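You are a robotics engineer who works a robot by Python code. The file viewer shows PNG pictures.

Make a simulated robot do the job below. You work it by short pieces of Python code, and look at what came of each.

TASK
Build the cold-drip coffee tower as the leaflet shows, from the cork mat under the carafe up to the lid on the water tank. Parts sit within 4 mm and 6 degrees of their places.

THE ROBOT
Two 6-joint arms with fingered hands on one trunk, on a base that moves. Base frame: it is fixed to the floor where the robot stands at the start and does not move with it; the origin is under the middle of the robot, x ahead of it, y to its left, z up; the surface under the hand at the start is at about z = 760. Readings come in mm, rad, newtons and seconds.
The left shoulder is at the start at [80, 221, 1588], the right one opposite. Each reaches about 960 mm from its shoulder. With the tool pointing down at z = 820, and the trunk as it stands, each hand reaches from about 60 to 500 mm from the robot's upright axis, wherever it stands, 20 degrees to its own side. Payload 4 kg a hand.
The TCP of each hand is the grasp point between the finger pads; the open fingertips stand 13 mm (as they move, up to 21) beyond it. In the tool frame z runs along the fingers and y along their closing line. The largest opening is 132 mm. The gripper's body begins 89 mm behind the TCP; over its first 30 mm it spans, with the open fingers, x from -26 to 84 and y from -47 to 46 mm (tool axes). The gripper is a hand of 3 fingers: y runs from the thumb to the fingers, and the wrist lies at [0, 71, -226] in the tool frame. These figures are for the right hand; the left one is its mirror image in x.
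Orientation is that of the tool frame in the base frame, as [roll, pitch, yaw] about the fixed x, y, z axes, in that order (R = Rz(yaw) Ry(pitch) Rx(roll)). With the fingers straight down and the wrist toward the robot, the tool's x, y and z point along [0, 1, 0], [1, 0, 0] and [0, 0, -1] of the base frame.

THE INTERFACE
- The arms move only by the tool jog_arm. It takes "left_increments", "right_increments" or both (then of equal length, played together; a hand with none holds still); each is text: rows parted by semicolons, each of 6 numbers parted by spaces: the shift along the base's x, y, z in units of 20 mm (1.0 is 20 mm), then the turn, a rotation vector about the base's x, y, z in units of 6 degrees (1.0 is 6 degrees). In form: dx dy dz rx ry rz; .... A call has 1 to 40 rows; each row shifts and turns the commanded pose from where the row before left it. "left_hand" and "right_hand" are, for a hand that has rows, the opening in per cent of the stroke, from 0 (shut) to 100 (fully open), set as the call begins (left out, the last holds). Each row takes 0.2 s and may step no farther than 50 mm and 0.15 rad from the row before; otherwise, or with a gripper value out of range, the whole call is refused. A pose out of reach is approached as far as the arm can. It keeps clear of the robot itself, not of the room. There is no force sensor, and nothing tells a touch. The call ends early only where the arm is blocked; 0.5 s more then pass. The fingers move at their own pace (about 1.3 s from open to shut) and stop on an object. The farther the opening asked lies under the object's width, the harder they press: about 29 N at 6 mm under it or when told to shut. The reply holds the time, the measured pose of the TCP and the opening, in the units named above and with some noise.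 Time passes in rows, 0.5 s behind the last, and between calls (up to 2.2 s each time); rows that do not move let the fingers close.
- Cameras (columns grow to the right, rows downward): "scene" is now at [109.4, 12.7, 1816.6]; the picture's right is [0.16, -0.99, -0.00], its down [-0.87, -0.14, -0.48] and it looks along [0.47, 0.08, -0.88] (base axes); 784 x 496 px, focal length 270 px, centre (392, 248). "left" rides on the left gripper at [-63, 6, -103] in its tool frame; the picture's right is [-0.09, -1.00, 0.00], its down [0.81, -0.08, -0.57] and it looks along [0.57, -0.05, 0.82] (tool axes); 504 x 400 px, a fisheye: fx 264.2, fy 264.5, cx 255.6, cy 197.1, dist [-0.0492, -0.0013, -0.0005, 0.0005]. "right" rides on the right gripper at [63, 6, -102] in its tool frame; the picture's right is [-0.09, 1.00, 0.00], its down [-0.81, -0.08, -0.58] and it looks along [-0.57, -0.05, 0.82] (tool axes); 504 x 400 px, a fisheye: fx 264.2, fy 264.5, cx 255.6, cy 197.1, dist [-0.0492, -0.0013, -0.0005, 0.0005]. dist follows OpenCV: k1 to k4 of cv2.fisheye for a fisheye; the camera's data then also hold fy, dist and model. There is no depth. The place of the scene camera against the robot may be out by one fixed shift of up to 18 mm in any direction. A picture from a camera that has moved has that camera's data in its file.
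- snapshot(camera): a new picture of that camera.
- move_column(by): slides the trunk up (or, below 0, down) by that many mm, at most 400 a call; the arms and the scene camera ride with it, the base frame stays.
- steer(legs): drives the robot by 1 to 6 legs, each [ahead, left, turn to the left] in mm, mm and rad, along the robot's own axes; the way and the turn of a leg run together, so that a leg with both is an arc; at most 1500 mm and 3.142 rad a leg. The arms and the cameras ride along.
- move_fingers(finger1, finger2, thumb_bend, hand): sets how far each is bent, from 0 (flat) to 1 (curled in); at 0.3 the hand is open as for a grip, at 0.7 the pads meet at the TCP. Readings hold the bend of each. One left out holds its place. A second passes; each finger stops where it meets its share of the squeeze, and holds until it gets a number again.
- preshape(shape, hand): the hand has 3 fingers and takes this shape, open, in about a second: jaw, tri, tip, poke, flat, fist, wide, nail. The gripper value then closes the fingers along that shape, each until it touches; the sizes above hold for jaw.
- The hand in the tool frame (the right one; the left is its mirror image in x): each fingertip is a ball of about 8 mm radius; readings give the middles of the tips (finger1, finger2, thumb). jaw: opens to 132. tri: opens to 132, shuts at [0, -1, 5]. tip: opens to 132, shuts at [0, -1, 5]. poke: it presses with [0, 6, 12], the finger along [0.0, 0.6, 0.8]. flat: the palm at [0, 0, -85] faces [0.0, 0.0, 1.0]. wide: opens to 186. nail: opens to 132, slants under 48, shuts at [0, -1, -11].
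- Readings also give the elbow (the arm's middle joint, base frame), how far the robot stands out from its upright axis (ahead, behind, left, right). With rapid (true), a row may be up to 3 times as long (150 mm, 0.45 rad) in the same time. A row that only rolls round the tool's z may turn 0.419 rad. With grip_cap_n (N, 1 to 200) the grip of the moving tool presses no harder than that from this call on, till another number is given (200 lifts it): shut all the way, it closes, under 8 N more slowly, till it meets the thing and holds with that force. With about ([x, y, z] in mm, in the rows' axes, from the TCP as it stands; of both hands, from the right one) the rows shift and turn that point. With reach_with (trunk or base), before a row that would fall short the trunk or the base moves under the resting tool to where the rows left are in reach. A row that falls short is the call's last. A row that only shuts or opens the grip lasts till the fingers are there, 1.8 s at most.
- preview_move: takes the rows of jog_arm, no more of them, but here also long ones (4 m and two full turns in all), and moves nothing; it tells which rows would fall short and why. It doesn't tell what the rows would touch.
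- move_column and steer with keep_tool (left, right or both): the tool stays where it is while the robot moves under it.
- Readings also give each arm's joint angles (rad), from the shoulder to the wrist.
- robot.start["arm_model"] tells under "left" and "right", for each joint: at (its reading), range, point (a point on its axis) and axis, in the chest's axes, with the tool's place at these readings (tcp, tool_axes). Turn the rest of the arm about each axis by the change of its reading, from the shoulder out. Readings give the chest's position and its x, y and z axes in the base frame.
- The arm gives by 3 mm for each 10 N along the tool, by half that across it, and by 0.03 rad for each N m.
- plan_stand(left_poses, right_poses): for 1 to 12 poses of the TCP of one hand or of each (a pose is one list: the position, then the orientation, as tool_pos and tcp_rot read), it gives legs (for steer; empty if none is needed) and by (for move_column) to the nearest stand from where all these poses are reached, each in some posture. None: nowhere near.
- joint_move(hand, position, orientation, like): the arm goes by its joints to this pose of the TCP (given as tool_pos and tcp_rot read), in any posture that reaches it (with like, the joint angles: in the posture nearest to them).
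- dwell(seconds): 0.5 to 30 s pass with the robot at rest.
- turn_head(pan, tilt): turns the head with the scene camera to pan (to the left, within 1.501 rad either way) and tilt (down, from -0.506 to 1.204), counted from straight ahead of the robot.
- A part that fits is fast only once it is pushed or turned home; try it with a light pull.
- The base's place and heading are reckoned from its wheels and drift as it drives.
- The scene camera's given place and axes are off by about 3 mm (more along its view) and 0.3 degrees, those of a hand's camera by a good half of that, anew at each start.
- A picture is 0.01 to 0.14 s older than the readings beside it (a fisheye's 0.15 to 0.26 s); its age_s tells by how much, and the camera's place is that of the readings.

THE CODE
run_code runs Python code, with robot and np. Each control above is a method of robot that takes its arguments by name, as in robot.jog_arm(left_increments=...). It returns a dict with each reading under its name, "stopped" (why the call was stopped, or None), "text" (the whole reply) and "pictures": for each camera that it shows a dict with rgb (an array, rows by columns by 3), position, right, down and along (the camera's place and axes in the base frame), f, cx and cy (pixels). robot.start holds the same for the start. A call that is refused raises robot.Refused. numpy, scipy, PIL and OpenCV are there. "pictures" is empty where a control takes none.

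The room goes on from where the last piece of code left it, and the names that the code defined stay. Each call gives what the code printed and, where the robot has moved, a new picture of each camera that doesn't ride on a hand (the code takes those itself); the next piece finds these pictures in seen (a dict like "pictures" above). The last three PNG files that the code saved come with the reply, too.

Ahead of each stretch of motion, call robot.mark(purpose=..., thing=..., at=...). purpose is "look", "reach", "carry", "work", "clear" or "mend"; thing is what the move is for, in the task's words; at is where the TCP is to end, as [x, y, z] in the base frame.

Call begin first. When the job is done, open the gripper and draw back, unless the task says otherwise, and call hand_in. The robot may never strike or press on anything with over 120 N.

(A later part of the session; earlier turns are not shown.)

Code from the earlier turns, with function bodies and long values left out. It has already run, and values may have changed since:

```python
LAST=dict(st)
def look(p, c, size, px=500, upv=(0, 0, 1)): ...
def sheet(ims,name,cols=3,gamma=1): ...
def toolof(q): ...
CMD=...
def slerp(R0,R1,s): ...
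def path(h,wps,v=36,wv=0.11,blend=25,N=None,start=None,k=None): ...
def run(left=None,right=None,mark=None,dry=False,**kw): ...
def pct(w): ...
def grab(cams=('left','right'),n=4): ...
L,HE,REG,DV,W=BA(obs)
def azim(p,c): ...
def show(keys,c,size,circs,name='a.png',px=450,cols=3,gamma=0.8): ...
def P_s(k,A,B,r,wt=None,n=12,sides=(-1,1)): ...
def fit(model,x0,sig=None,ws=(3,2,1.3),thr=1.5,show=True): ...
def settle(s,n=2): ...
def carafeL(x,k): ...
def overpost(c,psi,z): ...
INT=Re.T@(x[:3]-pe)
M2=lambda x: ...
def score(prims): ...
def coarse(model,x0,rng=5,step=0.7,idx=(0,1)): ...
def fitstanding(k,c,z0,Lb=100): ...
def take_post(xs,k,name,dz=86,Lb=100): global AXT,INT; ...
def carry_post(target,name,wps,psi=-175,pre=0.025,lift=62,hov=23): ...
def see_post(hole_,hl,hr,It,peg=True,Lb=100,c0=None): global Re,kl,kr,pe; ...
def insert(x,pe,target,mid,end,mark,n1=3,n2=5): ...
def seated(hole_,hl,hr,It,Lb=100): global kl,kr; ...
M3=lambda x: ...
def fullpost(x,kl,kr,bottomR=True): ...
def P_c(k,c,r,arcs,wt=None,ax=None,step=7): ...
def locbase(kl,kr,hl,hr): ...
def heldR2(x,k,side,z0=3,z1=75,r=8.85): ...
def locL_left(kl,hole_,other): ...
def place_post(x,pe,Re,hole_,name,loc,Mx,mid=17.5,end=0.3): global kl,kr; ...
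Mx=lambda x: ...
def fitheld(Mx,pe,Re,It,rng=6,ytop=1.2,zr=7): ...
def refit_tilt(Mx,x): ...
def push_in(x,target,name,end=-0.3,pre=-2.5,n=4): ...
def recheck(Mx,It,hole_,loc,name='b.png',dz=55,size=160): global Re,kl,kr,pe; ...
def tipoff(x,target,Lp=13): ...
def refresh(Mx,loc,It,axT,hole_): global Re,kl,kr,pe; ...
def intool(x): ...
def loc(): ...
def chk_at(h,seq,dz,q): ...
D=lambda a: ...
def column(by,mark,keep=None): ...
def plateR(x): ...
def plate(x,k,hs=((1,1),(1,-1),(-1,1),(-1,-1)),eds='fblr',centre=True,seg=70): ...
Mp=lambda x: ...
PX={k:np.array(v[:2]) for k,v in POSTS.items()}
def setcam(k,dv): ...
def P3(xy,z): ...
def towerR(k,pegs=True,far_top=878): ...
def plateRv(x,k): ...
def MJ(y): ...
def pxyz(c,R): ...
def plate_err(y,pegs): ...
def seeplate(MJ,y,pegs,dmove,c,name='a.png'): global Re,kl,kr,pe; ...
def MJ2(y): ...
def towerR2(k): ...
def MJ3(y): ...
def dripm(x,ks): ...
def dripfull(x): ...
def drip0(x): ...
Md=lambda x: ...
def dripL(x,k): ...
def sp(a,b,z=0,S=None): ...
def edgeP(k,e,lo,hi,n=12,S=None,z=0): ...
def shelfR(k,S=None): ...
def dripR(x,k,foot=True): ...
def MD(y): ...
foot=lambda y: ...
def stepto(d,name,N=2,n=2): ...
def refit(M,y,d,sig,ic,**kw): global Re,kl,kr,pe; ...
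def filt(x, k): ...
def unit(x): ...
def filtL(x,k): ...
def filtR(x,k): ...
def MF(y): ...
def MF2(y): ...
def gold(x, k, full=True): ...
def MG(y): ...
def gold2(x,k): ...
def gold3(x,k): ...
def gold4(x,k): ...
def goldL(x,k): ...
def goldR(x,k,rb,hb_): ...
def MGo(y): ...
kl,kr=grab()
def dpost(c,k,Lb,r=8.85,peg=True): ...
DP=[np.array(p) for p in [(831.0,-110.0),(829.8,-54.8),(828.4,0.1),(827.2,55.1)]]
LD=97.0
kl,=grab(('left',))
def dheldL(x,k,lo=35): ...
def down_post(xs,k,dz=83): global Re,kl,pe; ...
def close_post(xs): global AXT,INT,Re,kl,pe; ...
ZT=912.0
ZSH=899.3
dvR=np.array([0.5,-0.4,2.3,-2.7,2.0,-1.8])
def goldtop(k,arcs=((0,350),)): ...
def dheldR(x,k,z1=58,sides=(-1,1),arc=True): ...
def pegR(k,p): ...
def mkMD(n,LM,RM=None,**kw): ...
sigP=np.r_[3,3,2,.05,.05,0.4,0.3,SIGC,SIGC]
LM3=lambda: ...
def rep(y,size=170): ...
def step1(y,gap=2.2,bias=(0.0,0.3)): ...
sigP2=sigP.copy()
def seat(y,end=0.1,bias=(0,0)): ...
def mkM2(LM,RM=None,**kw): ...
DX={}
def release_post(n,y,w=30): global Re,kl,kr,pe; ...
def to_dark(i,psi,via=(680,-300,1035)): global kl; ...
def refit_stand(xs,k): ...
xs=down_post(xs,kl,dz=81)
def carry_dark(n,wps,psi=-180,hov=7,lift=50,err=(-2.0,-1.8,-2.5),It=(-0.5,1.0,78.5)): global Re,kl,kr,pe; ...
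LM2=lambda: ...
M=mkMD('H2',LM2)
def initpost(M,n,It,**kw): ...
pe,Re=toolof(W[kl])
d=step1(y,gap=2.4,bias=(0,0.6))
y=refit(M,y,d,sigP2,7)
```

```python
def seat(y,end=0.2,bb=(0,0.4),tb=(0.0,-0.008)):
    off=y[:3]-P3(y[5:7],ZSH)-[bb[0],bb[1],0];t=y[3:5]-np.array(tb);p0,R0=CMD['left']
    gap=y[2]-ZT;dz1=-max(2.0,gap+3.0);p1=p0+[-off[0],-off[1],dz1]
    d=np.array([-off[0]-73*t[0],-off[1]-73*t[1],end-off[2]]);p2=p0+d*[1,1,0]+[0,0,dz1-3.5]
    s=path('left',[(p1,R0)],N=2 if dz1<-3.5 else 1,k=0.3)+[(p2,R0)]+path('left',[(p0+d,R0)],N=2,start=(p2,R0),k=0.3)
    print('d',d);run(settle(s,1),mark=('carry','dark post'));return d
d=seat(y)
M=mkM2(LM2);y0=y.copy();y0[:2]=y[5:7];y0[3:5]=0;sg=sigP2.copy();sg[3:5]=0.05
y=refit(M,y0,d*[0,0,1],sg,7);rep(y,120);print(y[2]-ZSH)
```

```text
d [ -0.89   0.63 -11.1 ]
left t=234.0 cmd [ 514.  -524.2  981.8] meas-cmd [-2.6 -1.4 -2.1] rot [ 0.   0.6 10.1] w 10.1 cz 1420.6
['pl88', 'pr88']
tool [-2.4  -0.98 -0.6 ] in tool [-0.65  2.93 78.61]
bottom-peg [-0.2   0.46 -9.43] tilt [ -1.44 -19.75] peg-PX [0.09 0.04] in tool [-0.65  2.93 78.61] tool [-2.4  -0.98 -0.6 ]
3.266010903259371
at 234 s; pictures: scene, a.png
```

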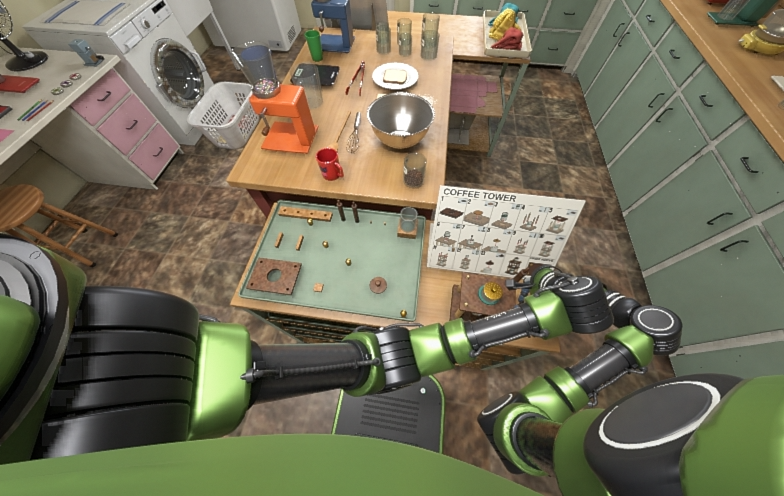

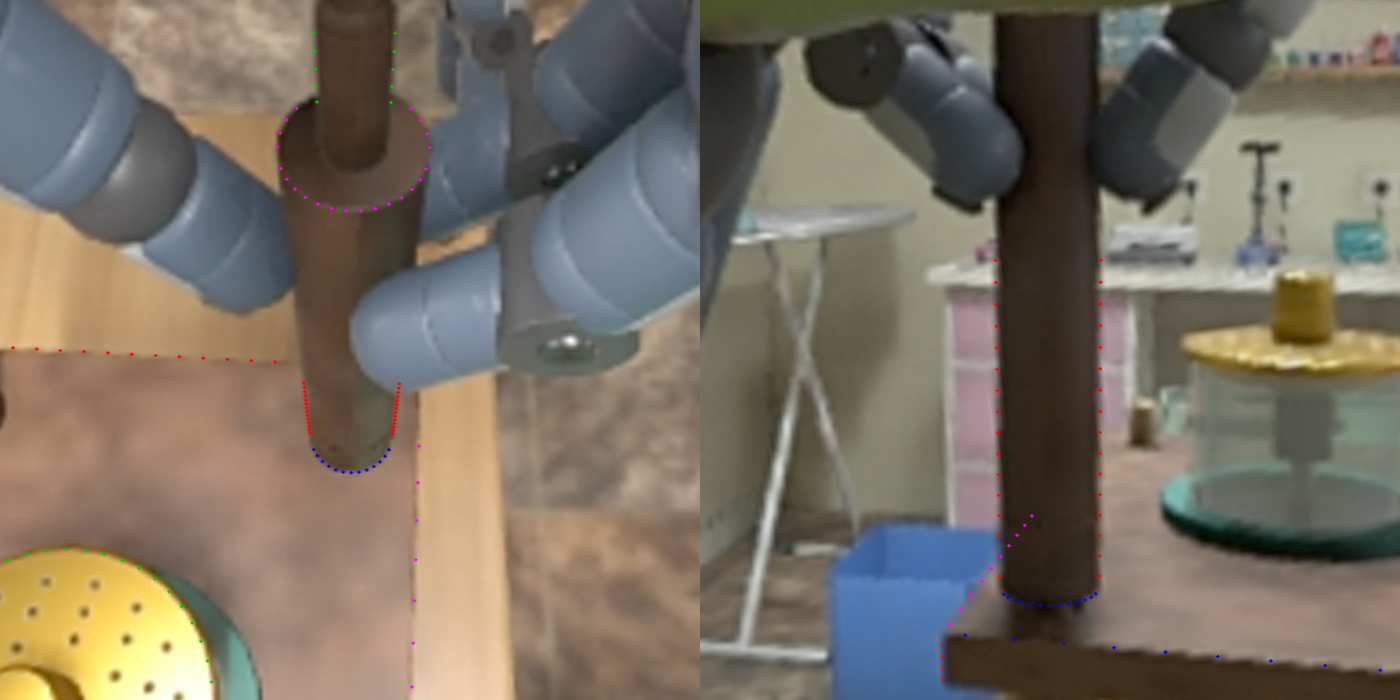

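```python
d=np.array([0.2,0.7,-3.0]);stepto(d,'dark post',N=1,n=1)
y=refit(M,y,d*[0,0,1],sg,7);rep(y,120);print(y[2]-ZSH)
```

```text
left t=234.5 cmd [ 514.2 -523.5  978.8] meas-cmd [-2.4 -1.1 -0.9] rot [-2.  -0.5 10.1] w 10.1 cz 1420.7
['pl89', 'pr89']
tool [-2.54 -1.44 -0.4 ] in tool [-0.57  3.08 78.5 ]
bottom-peg [ -0.21   0.47 -12.14] tilt [ -0.23 -18.63] peg-PX [0.09 0.04] in tool [-0.57  3.08 78.5 ] tool [-2.54 -1.44 -0.4 ]
0.559944824849822
at 234 s; pictures: scene, a.png
```

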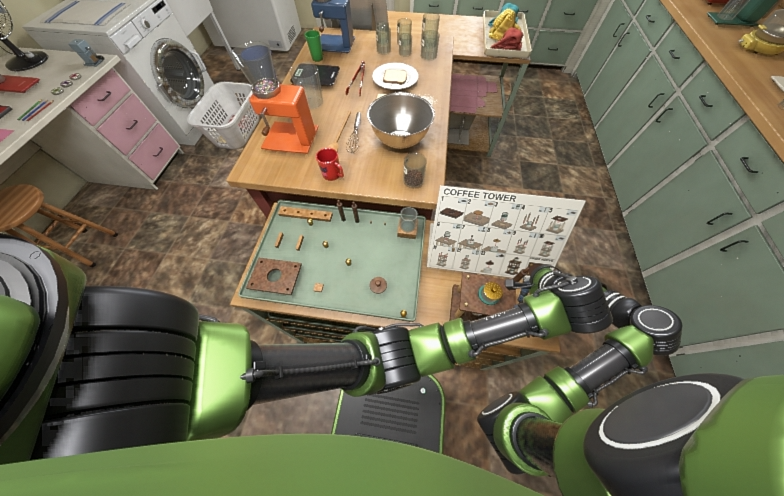

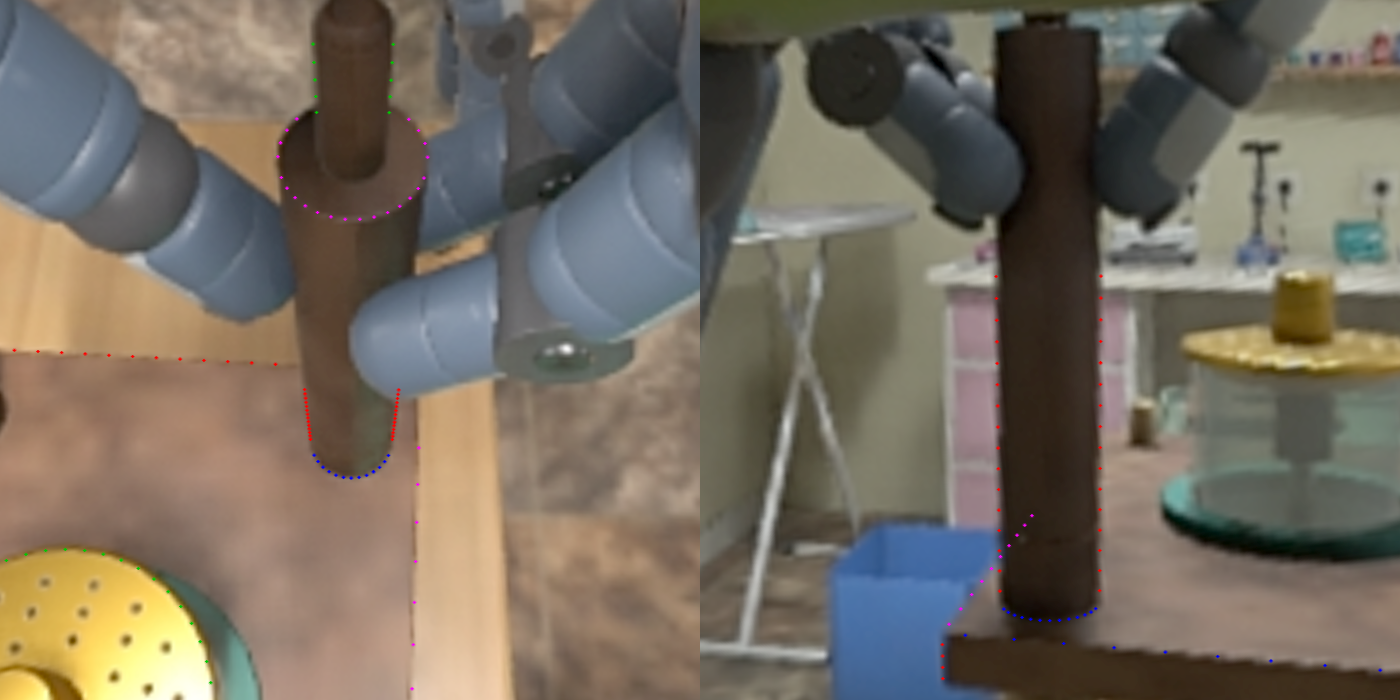

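```python
y=release_post('H2',y)
assert abs(y[2]-ZSH)<1.2 and np.abs(y[3:5]).max()<0.025
def to_dark(i,psi,via=(660,-300,1040),up=63):
    global kl
    p0,R0=CMD['left']
    run(path('left',[(p0+[0,0,up],R0)],N=3),mark=('clear','dark post'))
    pg,Rg=overpost(DP[i]+[1.5,0.3],psi,908)
    s=path('left',[(np.array(via,float),slerp(R0,Rg,0.45)),(pg+[-10,-10,38],Rg),(pg,Rg)],v=40,blend=22)
    run(settle(s),mark=('reach','dark post'),left_hand=pct(44))
    kl,=grab(('left',));xs=fitstanding(kl,DP[i]+[1.5,0.3],767.0,LD);xs=refit_stand(xs,kl);return xs
xs=to_dark(2,-140,via=(600,-320,1040))
```

```text
left t=235.8 cmd [ 514.2 -523.5  978.8] meas-cmd [-2.3 -0.8 -2.6] rot [-2.   0.7 10.1] w 31.6 cz 1420.6
['pl90', 'pr90']
tool [-2.24 -0.48 -2.98] in tool [ 0.48  3.27 76.11]
free: off [-0.17  0.48  0.38] tilt [ 4.46 -8.11] top [ 508.91 -525.26  996.67]
left t=237.0 cmd [ 514.2 -523.5 1041.8] meas-cmd [-3.7 -1.8 -1.6] rot [-2.   0.7 10.1] w 31.8 cz 1420.6
left t=241.6 cmd [832.5   2.9 909.8] meas-cmd [-2.4 -2.6 -2.7] rot [-3.2  0.7  4.1] w 45.6 cz 1421.5
['pl91']
[831.02    1.201 765.112] sd [0.11 0.11 0.43] res 0.07(28) 0.03(19) 0.05(12) -0.02(17) 0.16(12)
in tool [  1.38  -0.47 142.6 ] [-2.93 -0.4  -2.09]
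[830.567   1.617 766.934] sd [0.1  0.09 0.36] res 0.20(28) -0.09(20) 0.38(12) 0.15(17) 0.24(12)
at 242 s; pictures: scene, b.png, a.png
```

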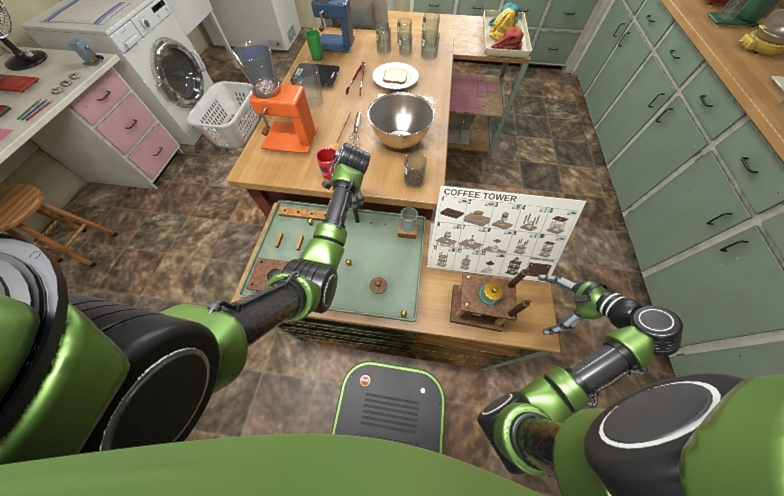

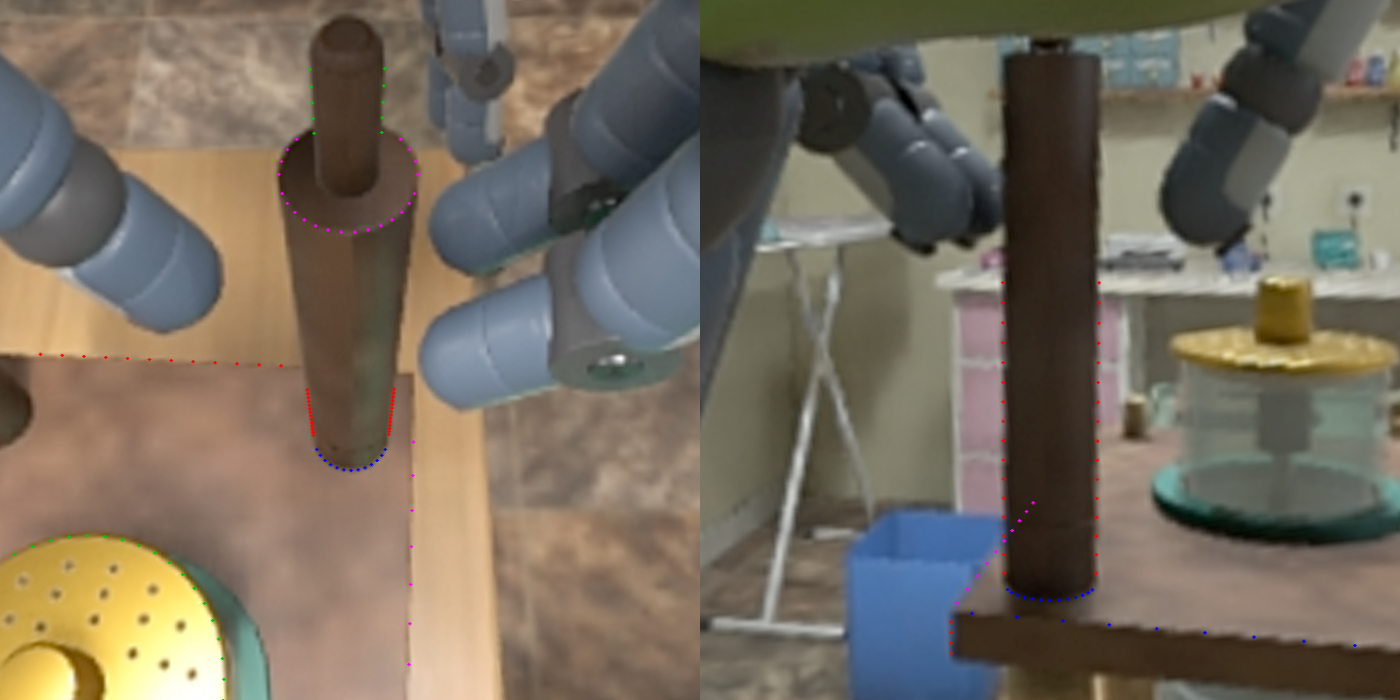

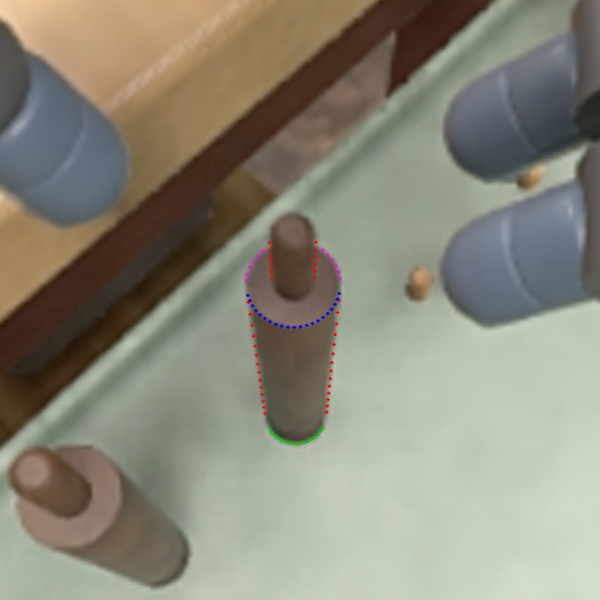

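```python
xs=down_post(xs,kl,dz=82)
g=Re.T@(xs[:3]+[0,0,75]-pe);print(g)
if abs(g[0])<1.6 and abs(g[1]-2.3)<1.6:
    xh=close_post(xs)
    carry_dark('H4',[((740,-110,985),0.35),((625,-350,1014),0.9)],psi=-182,It=(-0.5,2.0,INT[2]+1.2))
```

```text
left t=243.0 cmd [834.7   3.  851. ] meas-cmd [-4.1 -1.2 -3.5] rot [-4.7 -0.6  4.1] w 33.0 cz 1421.5
['pl92']
[829.237   0.003 764.771   0.      0.   ] sd [0.09 0.1  0.24 0.   0.  ] res 0.03(28) 0.04(13) -0.10(19) 0.07(10)
grip point in tool [0.4  3.21 6.55] bottom [ 0.13  3.12 83.55]
[0.39 3.21 8.55]
left t=244.6 cmd [834.7   3.  851. ] meas-cmd [-4.2 -1.3 -3.8] rot [-3.4 -2.1  4.1] w 6.3 cz 1421.5
[[-12.1, 12.2, 5.6], [12.7, 13.6, 5.7], [0.6, -11.7, 4.4]]
['pl93']
[829.999   0.427 769.224  -0.004   0.01 ] sd [0.1  0.1  0.36 0.   0.  ] res 0.13(23) -0.01(13) -0.03(22) -0.11(9)
in tool [ 0.27  2.05 78.8 ] [   -6.32    -2.09 -1000.03]
left t=248.7 cmd [ 601.5 -403.3 1001.5] meas-cmd [-1.9 -2.3 -0.8] rot [0.  0.6 2.1] w 6.3 cz 1419.8
['pl94', 'pr94']
[-1.47 -2.18 -1.75] [[-12.3, 11.1, 5.0], [11.7, 12.2, 6.5], [0.6, -11.7, 4.4]]
at 249 s; pictures: scene, a.png
```

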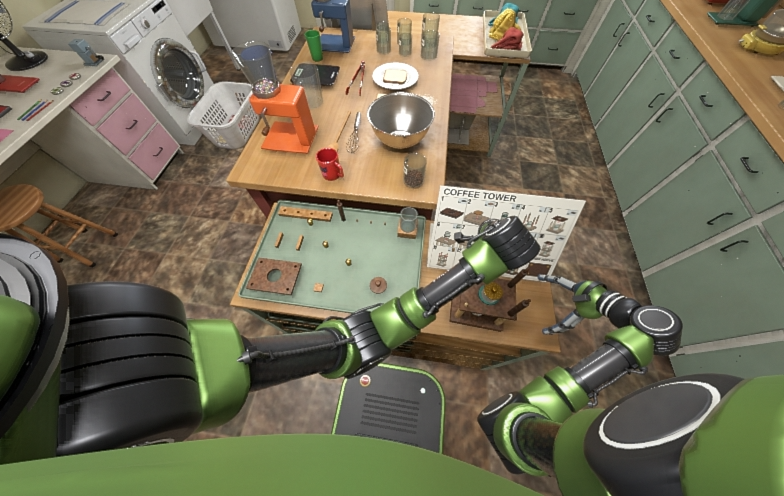

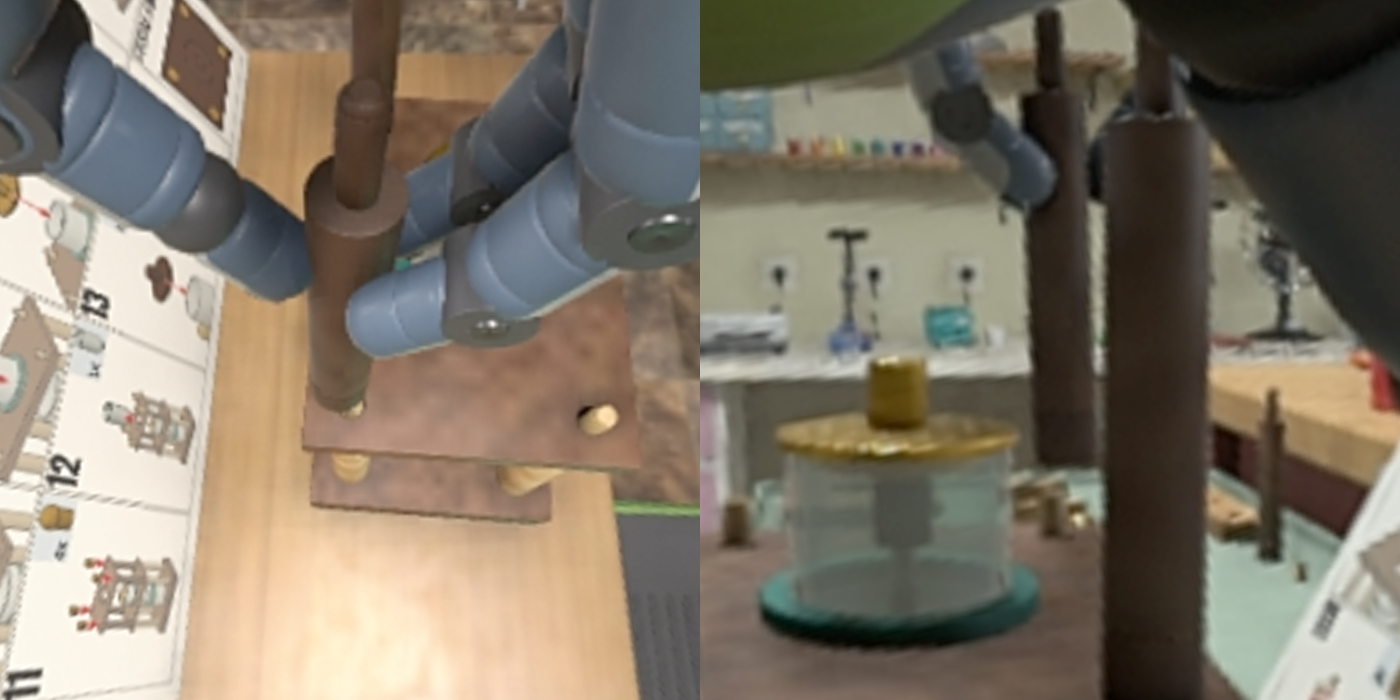

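```python
def dstand(k,n,z0=4,z1=60): return [P_s(k,P3(DX[n][:2],ZSH+z0),P3(DX[n][:2],ZSH+z1),8.85,None,10)]
LM4=lambda:[edgeP(kl,'l',-54,54,14),edgeP(kl,'b',52,74,6),edgeP(kl,'f',25,74,10),edgeP(kl,'r',0,25,6),P_s(kl,P3(PX['H1']+[0.1,0.2],901),P3(PX['H1']+[0.1,0.2],909),4,(-1,-1,-1),5)]
def mkMD(n,LM,RM=None,peg=True,**kw):
    def M(y):
        setcam(kl,y[7:13]);setcam(kr,y[13:19])
        return dheldL(y,kl,30)+LM()+dheldR(y,kr,**kw)+(pegR(kr,y[5:7]) if peg else [])+(RM() if RM else towerR2(kr)+shelfR(kr))
    return M
M=mkMD('H4',LM4,peg=False)
y=initpost(M,'H4',[0,2,79]);y=fit(M,y,sig=sigP,ws=(3,2,1.3));pe,Re=toolof(W[kl]);rep(y)
show([kl,kr],P3(PX['H4'],910),50,[(P3(PX['H4'],899.7),4),(P3(PX['H4'],910),4)],'b.png',px=600)
```

```text
[ 601.534 -404.832  918.806   -0.05    -0.025] sd [0.08 0.11 0.15 0.   0.  ] res -0.60(27) 0.08(13) -0.15(16) -0.28(10) 0.39(32) -0.32(13)
[ 601.815 -404.56   918.878   -0.046   -0.021  597.546 -404.554    0.908    0.543   -0.631   -2.403    2.612    0.582    0.604   -0.581    2.238   -2.312    1.371   -0.728] sd [0.12 0.17 0.21 0.   0.   0.4  0.3  0.51 0.42 0.42 2.08 2.4  1.59 0.33 0.23 0.24 1.14 0.85 1.32] res -0.36(27) 0.09(13) -0.20(17) -0.23(10) 0.08(9) 0.29(6) 0.28(9) 0.12(6) 0.06(10) 0.14(30) -0.34(13) -0.24(13) -0.21(8) -0.03(8) 0.06(27) -0.09(28) -0.05(14) 0.23(14) -0.20(12) -0.13(6) -0.18(6) -0.19(4) -0.06(4)
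bottom-peg [ 4.27 -0.01  6.88] tilt [-46.12 -20.88] peg-PX [0. 0.] in tool [-0.83 -1.29 80.38] tool [-0.79 -1.88 -2.24]
at 249 s; pictures: a.png, b.png
```

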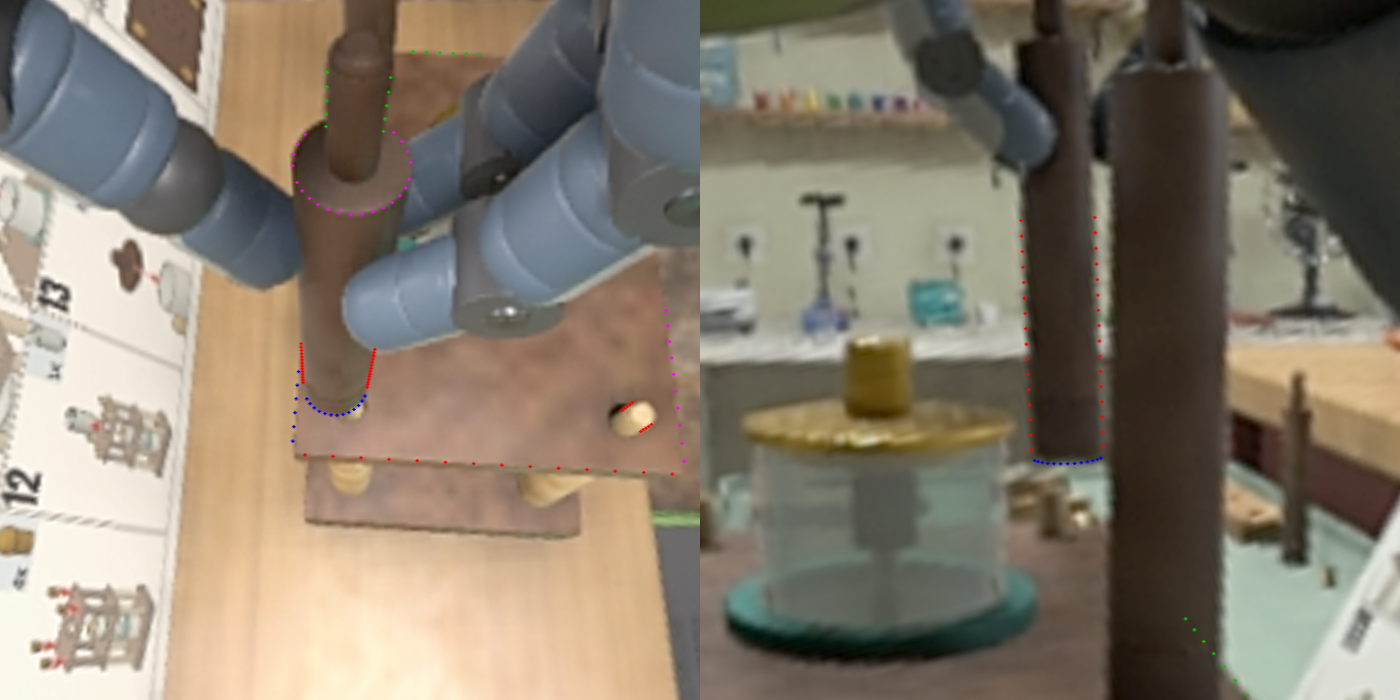

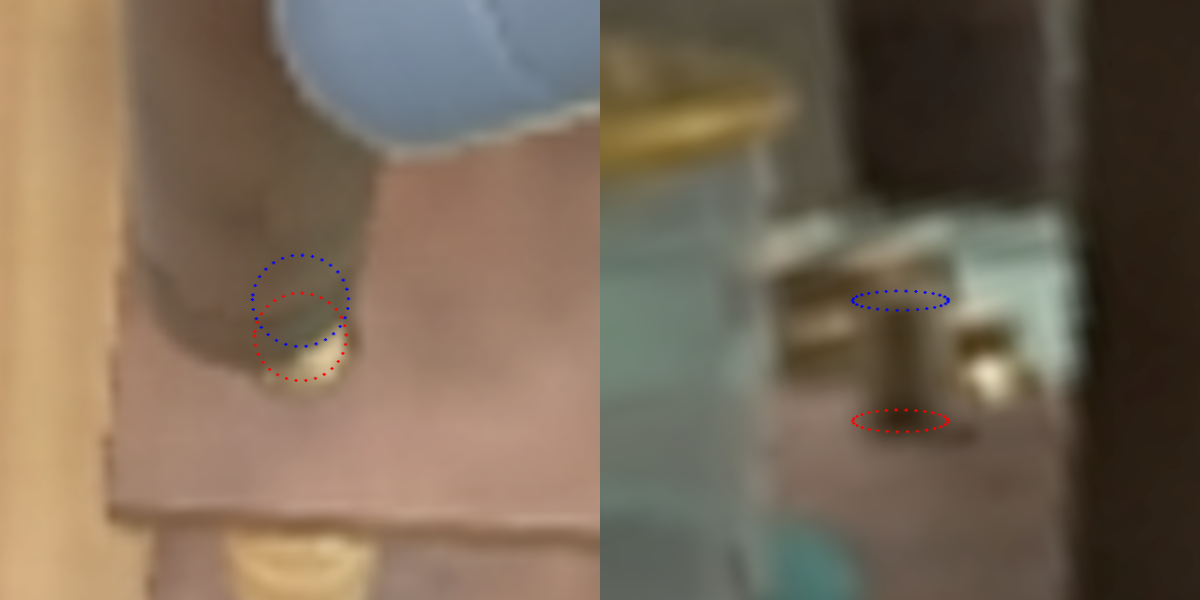

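```python
y[5:7]=PX['H4']+[0.2,0.3]
d=step1(y,gap=2.0,bias=(0.0,0.5));y=refit(M,y,d,sigP2,7);rep(y,120)
```

```text
left t=249.6 cmd [ 597.7 -402.4  996.6] meas-cmd [-1.8 -2.7 -2.8] rot [-2.1 -1.5  2.1] w 6.3 cz 1419.8
['pl95', 'pr95']
tool [-1.1  -2.52 -2.19] in tool [-0.53 -0.83 80.38]
bottom-peg [-0.24 -0.47  2.05] tilt [-45.26 -16.16] peg-PX [0.2 0.3] in tool [-0.53 -0.83 80.38] tool [-1.1  -2.52 -2.19]
at 250 s; pictures: scene, a.png
```

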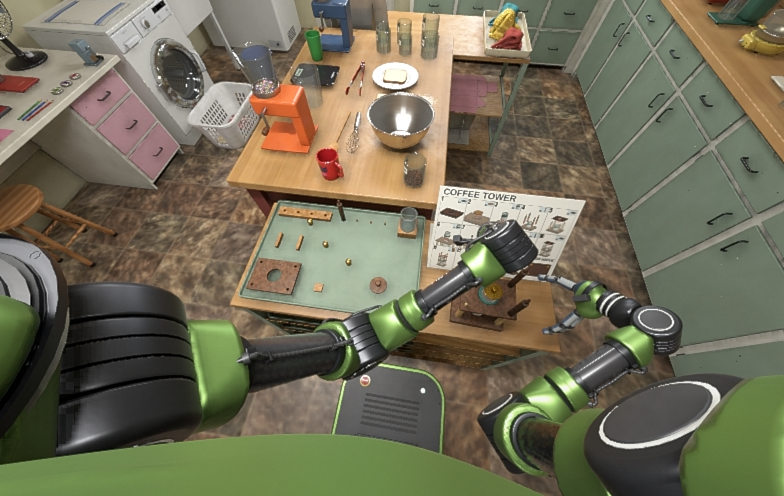

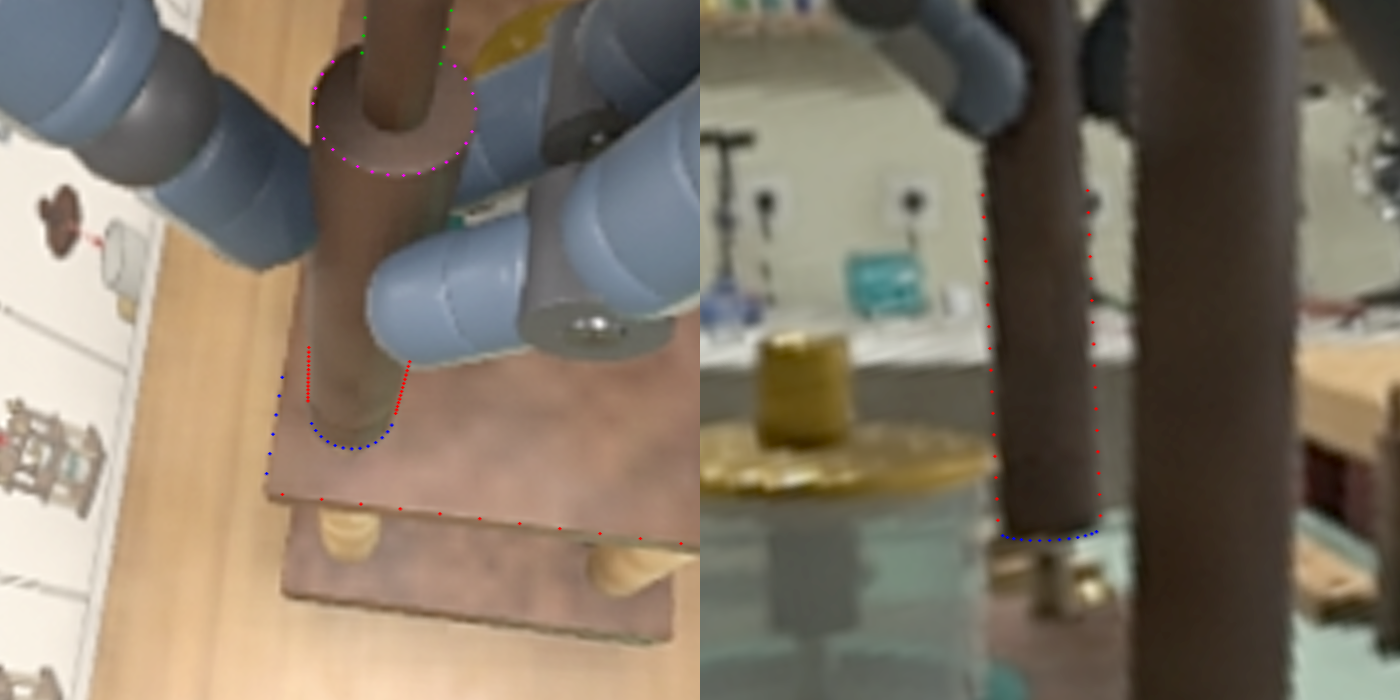

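```python
d=seat(y,end=-0.2,bb=(0,0.2),tb=(0.001,-0.008))
M=mkM2(LM4,arc=False);y0=y.copy();y0[:2]=y[5:7];y0[3:5]=[-0.005,-0.008];sg=sigP2.copy();sg[3:5]=0.05
y=refit(M,y0,d*[0,0,1],sg,7);rep(y,120);print(y[2]-ZSH)
```

```text
d [  3.61   1.27 -14.95]
left t=250.9 cmd [ 601.3 -401.1  981.7] meas-cmd [-2.1 -3.2 -1.3] rot [-2.1 -1.5  2.1] w 6.5 cz 1419.9
['pl96', 'pr96']
tool [-2.58 -2.97  0.22] in tool [-0.78  0.54 79.44]
bottom-peg [ 0.54  0.73 -9.55] tilt [-25.19 -12.91] peg-PX [0.2 0.3] in tool [-0.78  0.54 79.44] tool [-2.58 -2.97  0.22]
3.151183969906924
at 251 s; pictures: scene, a.png
```

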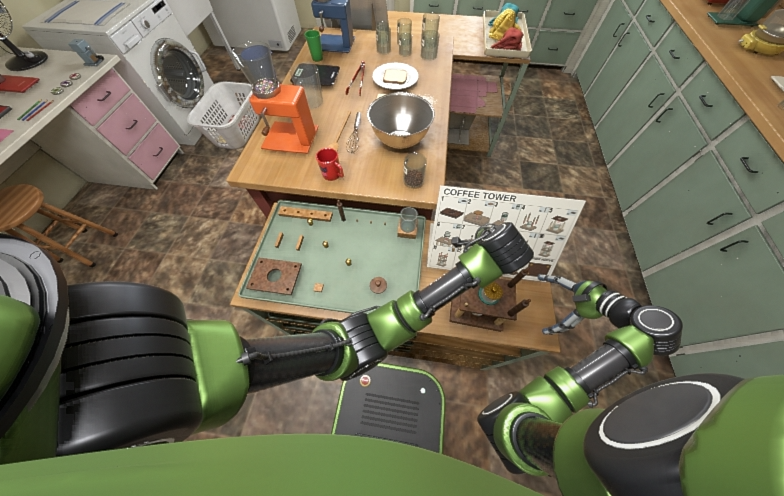

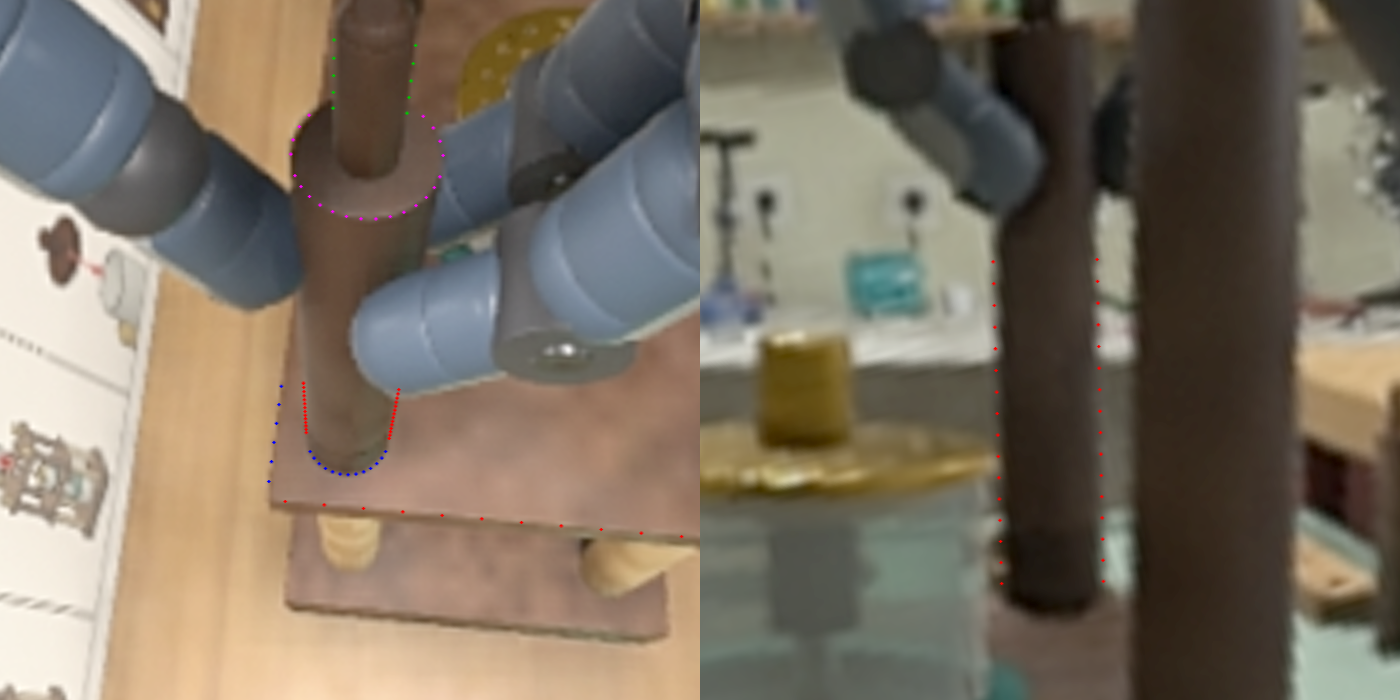

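```python
d=np.array([1.3,0.2,-3.0]);stepto(d,'dark post',N=1,n=1)
def dheldR(x,k,z1=58,sides=(-1,1),arc=True,top=False):
    c=np.array(x[:3]);ax=unit(x);A=azim(W[k],c)
    return [P_s(k,c+ax*2,c+ax*z1,8.85,(1,1,1),16,sides=sides)]+([P_c(k,c,8.85,[(A-65,A+65)],(1,1,1),ax,10)] if arc else [])
M=mkM2(LM4);y=refit(M,y,np.array([0,0,-2.6]),sg,7);rep(y,120);print(y[2]-ZSH)
```

```text
left t=251.6 cmd [ 602.6 -400.9  978.7] meas-cmd [-2.4 -4.1  1.9] rot [-4.1 -2.5  2.1] w 6.7 cz 1420.0
['pl97', 'pr97']
tool [-2.11 -2.84  0.16] in tool [-0.25  2.24 79.58]
bottom-peg [  0.54   0.39 -12.74] tilt [ -9.7  -17.71] peg-PX [0.2 0.3] in tool [-0.25  2.24 79.58] tool [-2.11 -2.84  0.16]
-0.03642597809914605
at 252 s; pictures: scene, a.png
```

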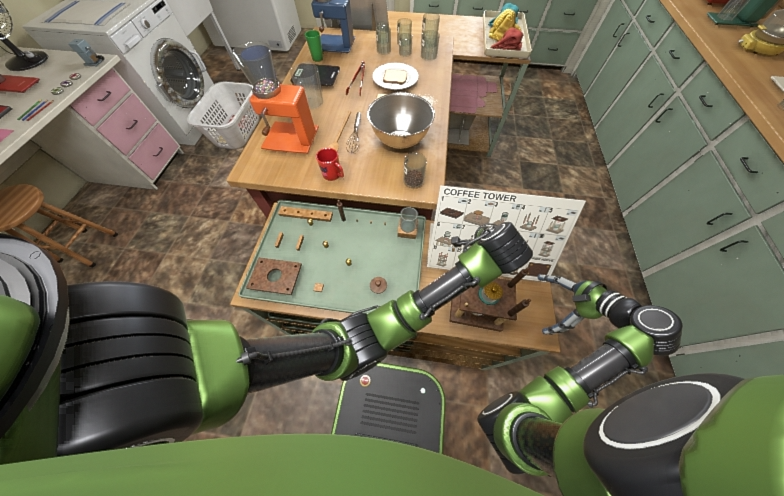

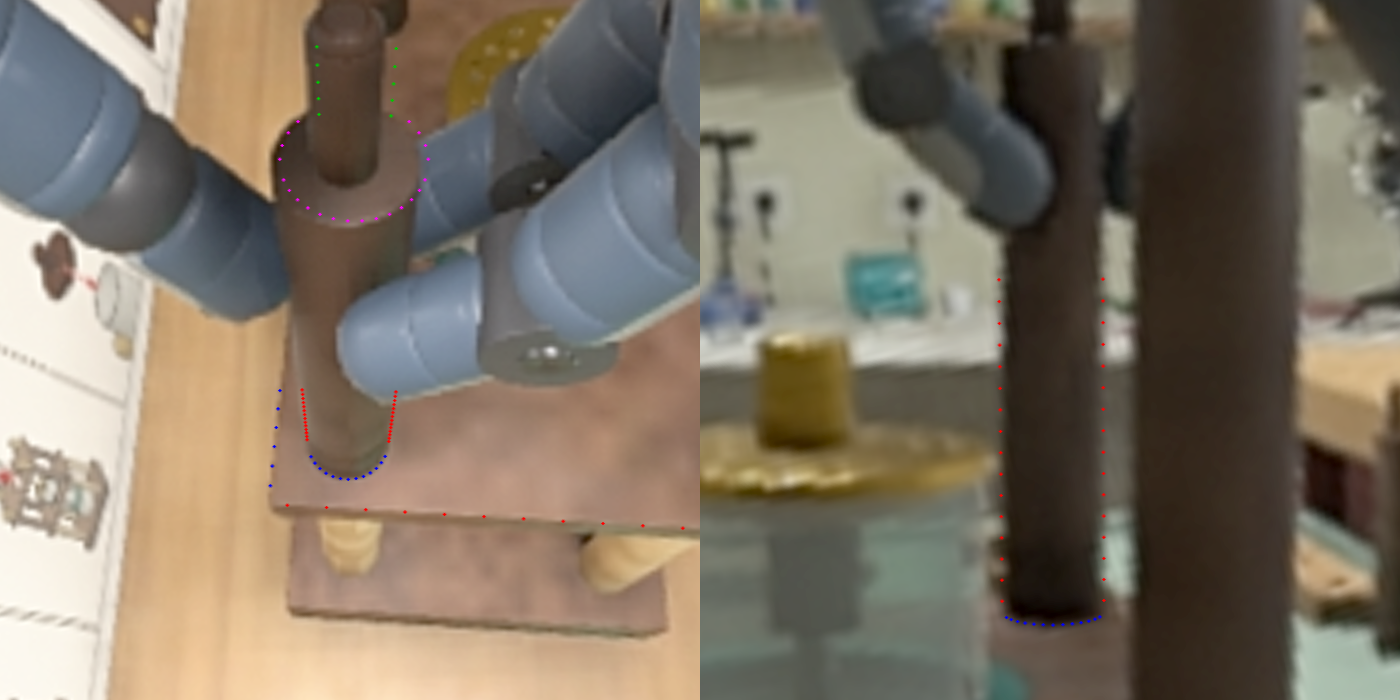

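```python
y[3:5]=[0.002,-0.008];y=release_post('H4',y)
assert abs(y[2]-ZSH)<1.2 and np.abs(y[3:5]).max()<0.025
xs=to_dark(3,-135,via=(680,-230,1035))
```

```text
left t=252.8 cmd [ 602.6 -400.9  978.7] meas-cmd [-3.2 -3.4 -2.1] rot [-2.1 -2.5  2.1] w 31.2 cz 1421.5
['pl98', 'pr98']
tool [-2.49 -2.81 -3.81] in tool [-0.2   1.84 75.48]
free: off [0.52 0.42 0.08] tilt [ 4.43 -3.48] top [ 598.69 -404.17  996.38]
left t=254.0 cmd [ 602.6 -400.9 1041.7] meas-cmd [-2.6 -1.1 -1.6] rot [-2.1 -2.5  2.1] w 31.1 cz 1421.5
left t=257.8 cmd [831.3  58.  909.8] meas-cmd [-2.1 -3.3 -1.8] rot [1.  1.8 2.8] w 45.0 cz 1420.9
['pl99']
[829.733  55.24  765.879] sd [0.13 0.1  0.43] res 0.10(28) -0.01(19) 0.03(12) -0.04(17) 0.24(12)
in tool [  1.87  -1.32 142.29] [-3.67 -2.3  -1.63]
[829.4    55.511 767.108] sd [0.06 0.05 0.15] res 0.18(28) -0.05(18) 0.19(12) 0.09(17) 0.29(12)
at 258 s; pictures: scene, b.png, a.png
```

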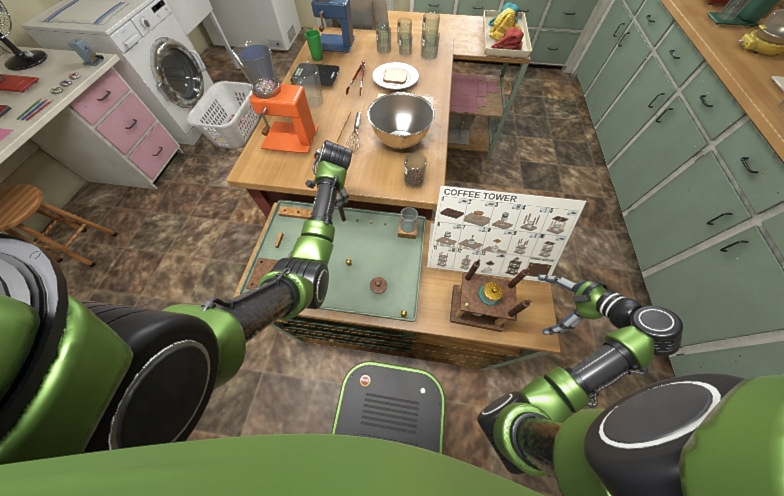

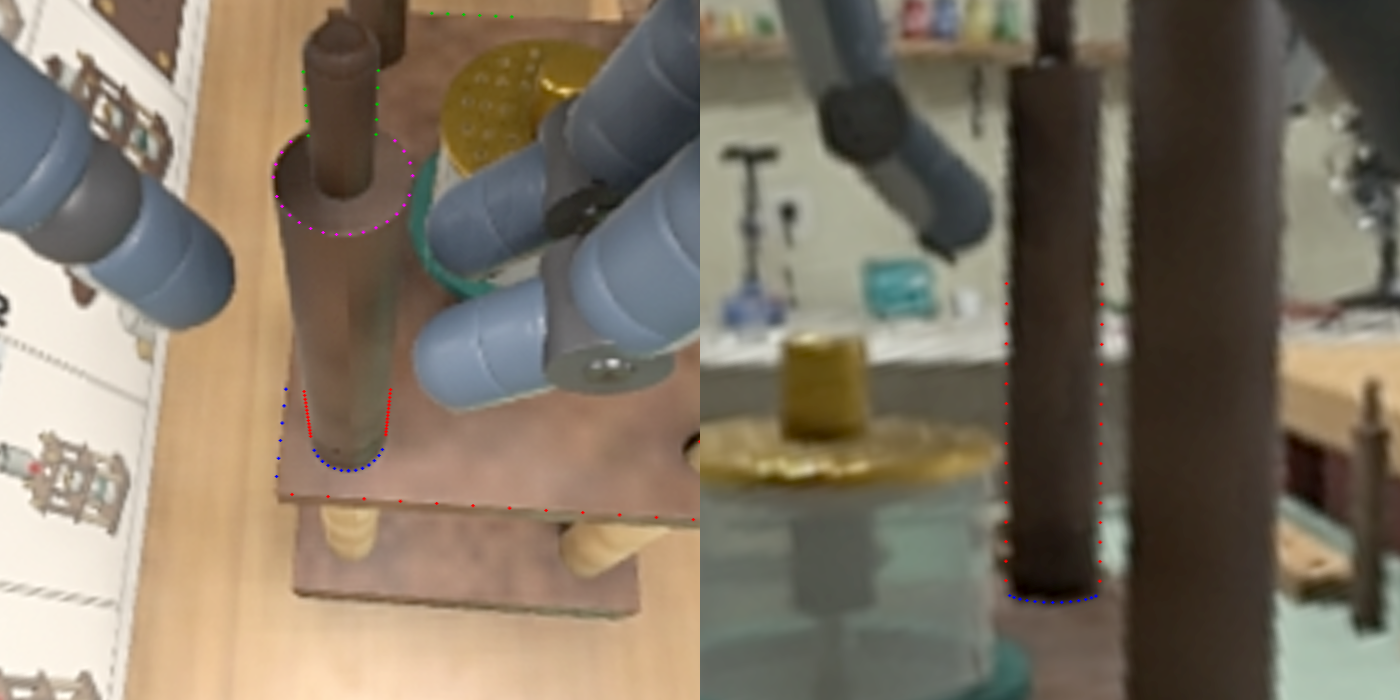

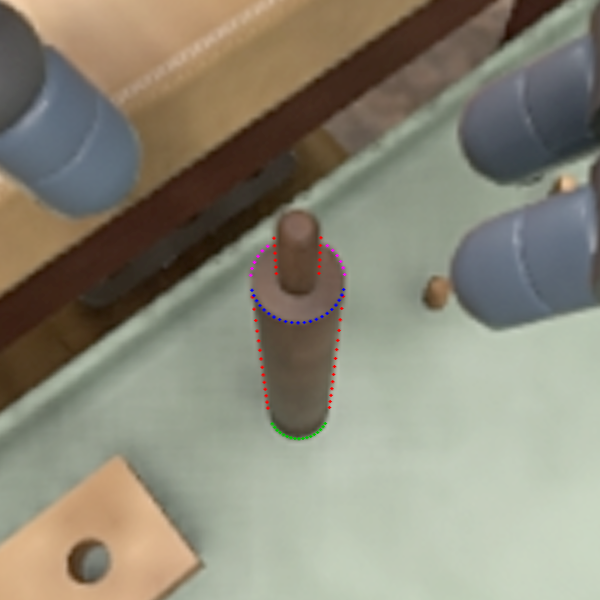

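```python
xs=down_post(xs,kl,dz=82)
g=Re.T@(xs[:3]+[0,0,75]-pe);print(g)
if abs(g[0])<1.6 and abs(g[1]-2.3)<1.6:
    xh=close_post(xs)
    carry_dark('H1',[((730,-50,975),0.3),((530,-290,1012),0.9)],psi=-184,It=(-0.5,1.0,INT[2]+1.2))
```

```text
left t=259.5 cmd [834.2  58.9 850.7] meas-cmd [-3.3 -2.6 -1.9] rot [2.5 0.3 0.8] w 33.9 cz 1420.9
['pl100']
[829.116  54.205 767.218   0.      0.   ] sd [0.1  0.09 0.22 0.   0.  ] res 0.11(28) -0.10(13) -0.03(22) -0.25(9)
grip point in tool [0.24 2.88 2.85] bottom [ 0.27  2.78 79.85]
[0.25 2.88 4.85]
left t=261.3 cmd [834.2  58.9 850.7] meas-cmd [-3.3 -2.6 -1.9] rot [2.5 0.3 0.8] w 9.9 cz 1420.9
[[-12.6, 11.5, 5.4], [12.3, 13.2, 4.9], [-0.1, -13.2, 3.4]]
['pl101']
[829.454  55.094 768.105  -0.002  -0.   ] sd [0.11 0.09 0.33 0.   0.  ] res 0.14(23) 0.02(13) -0.01(22) -0.01(9)
in tool [-0.13  1.84 78.87] [   -1.64     3.43 -1000.  ]
left t=266.0 cmd [ 516.2 -399.6 1001.6] meas-cmd [-3.  -4.4 -1.8] rot [-1.8  2.7  6. ] w 8.6 cz 1420.9
['pl102', 'pr102']
[-3.46 -3.03 -2.81] [[-12.0, 10.8, 5.5], [12.3, 13.2, 4.9], [0.6, -12.7, 4.6]]
at 266 s; pictures: scene, a.png
```

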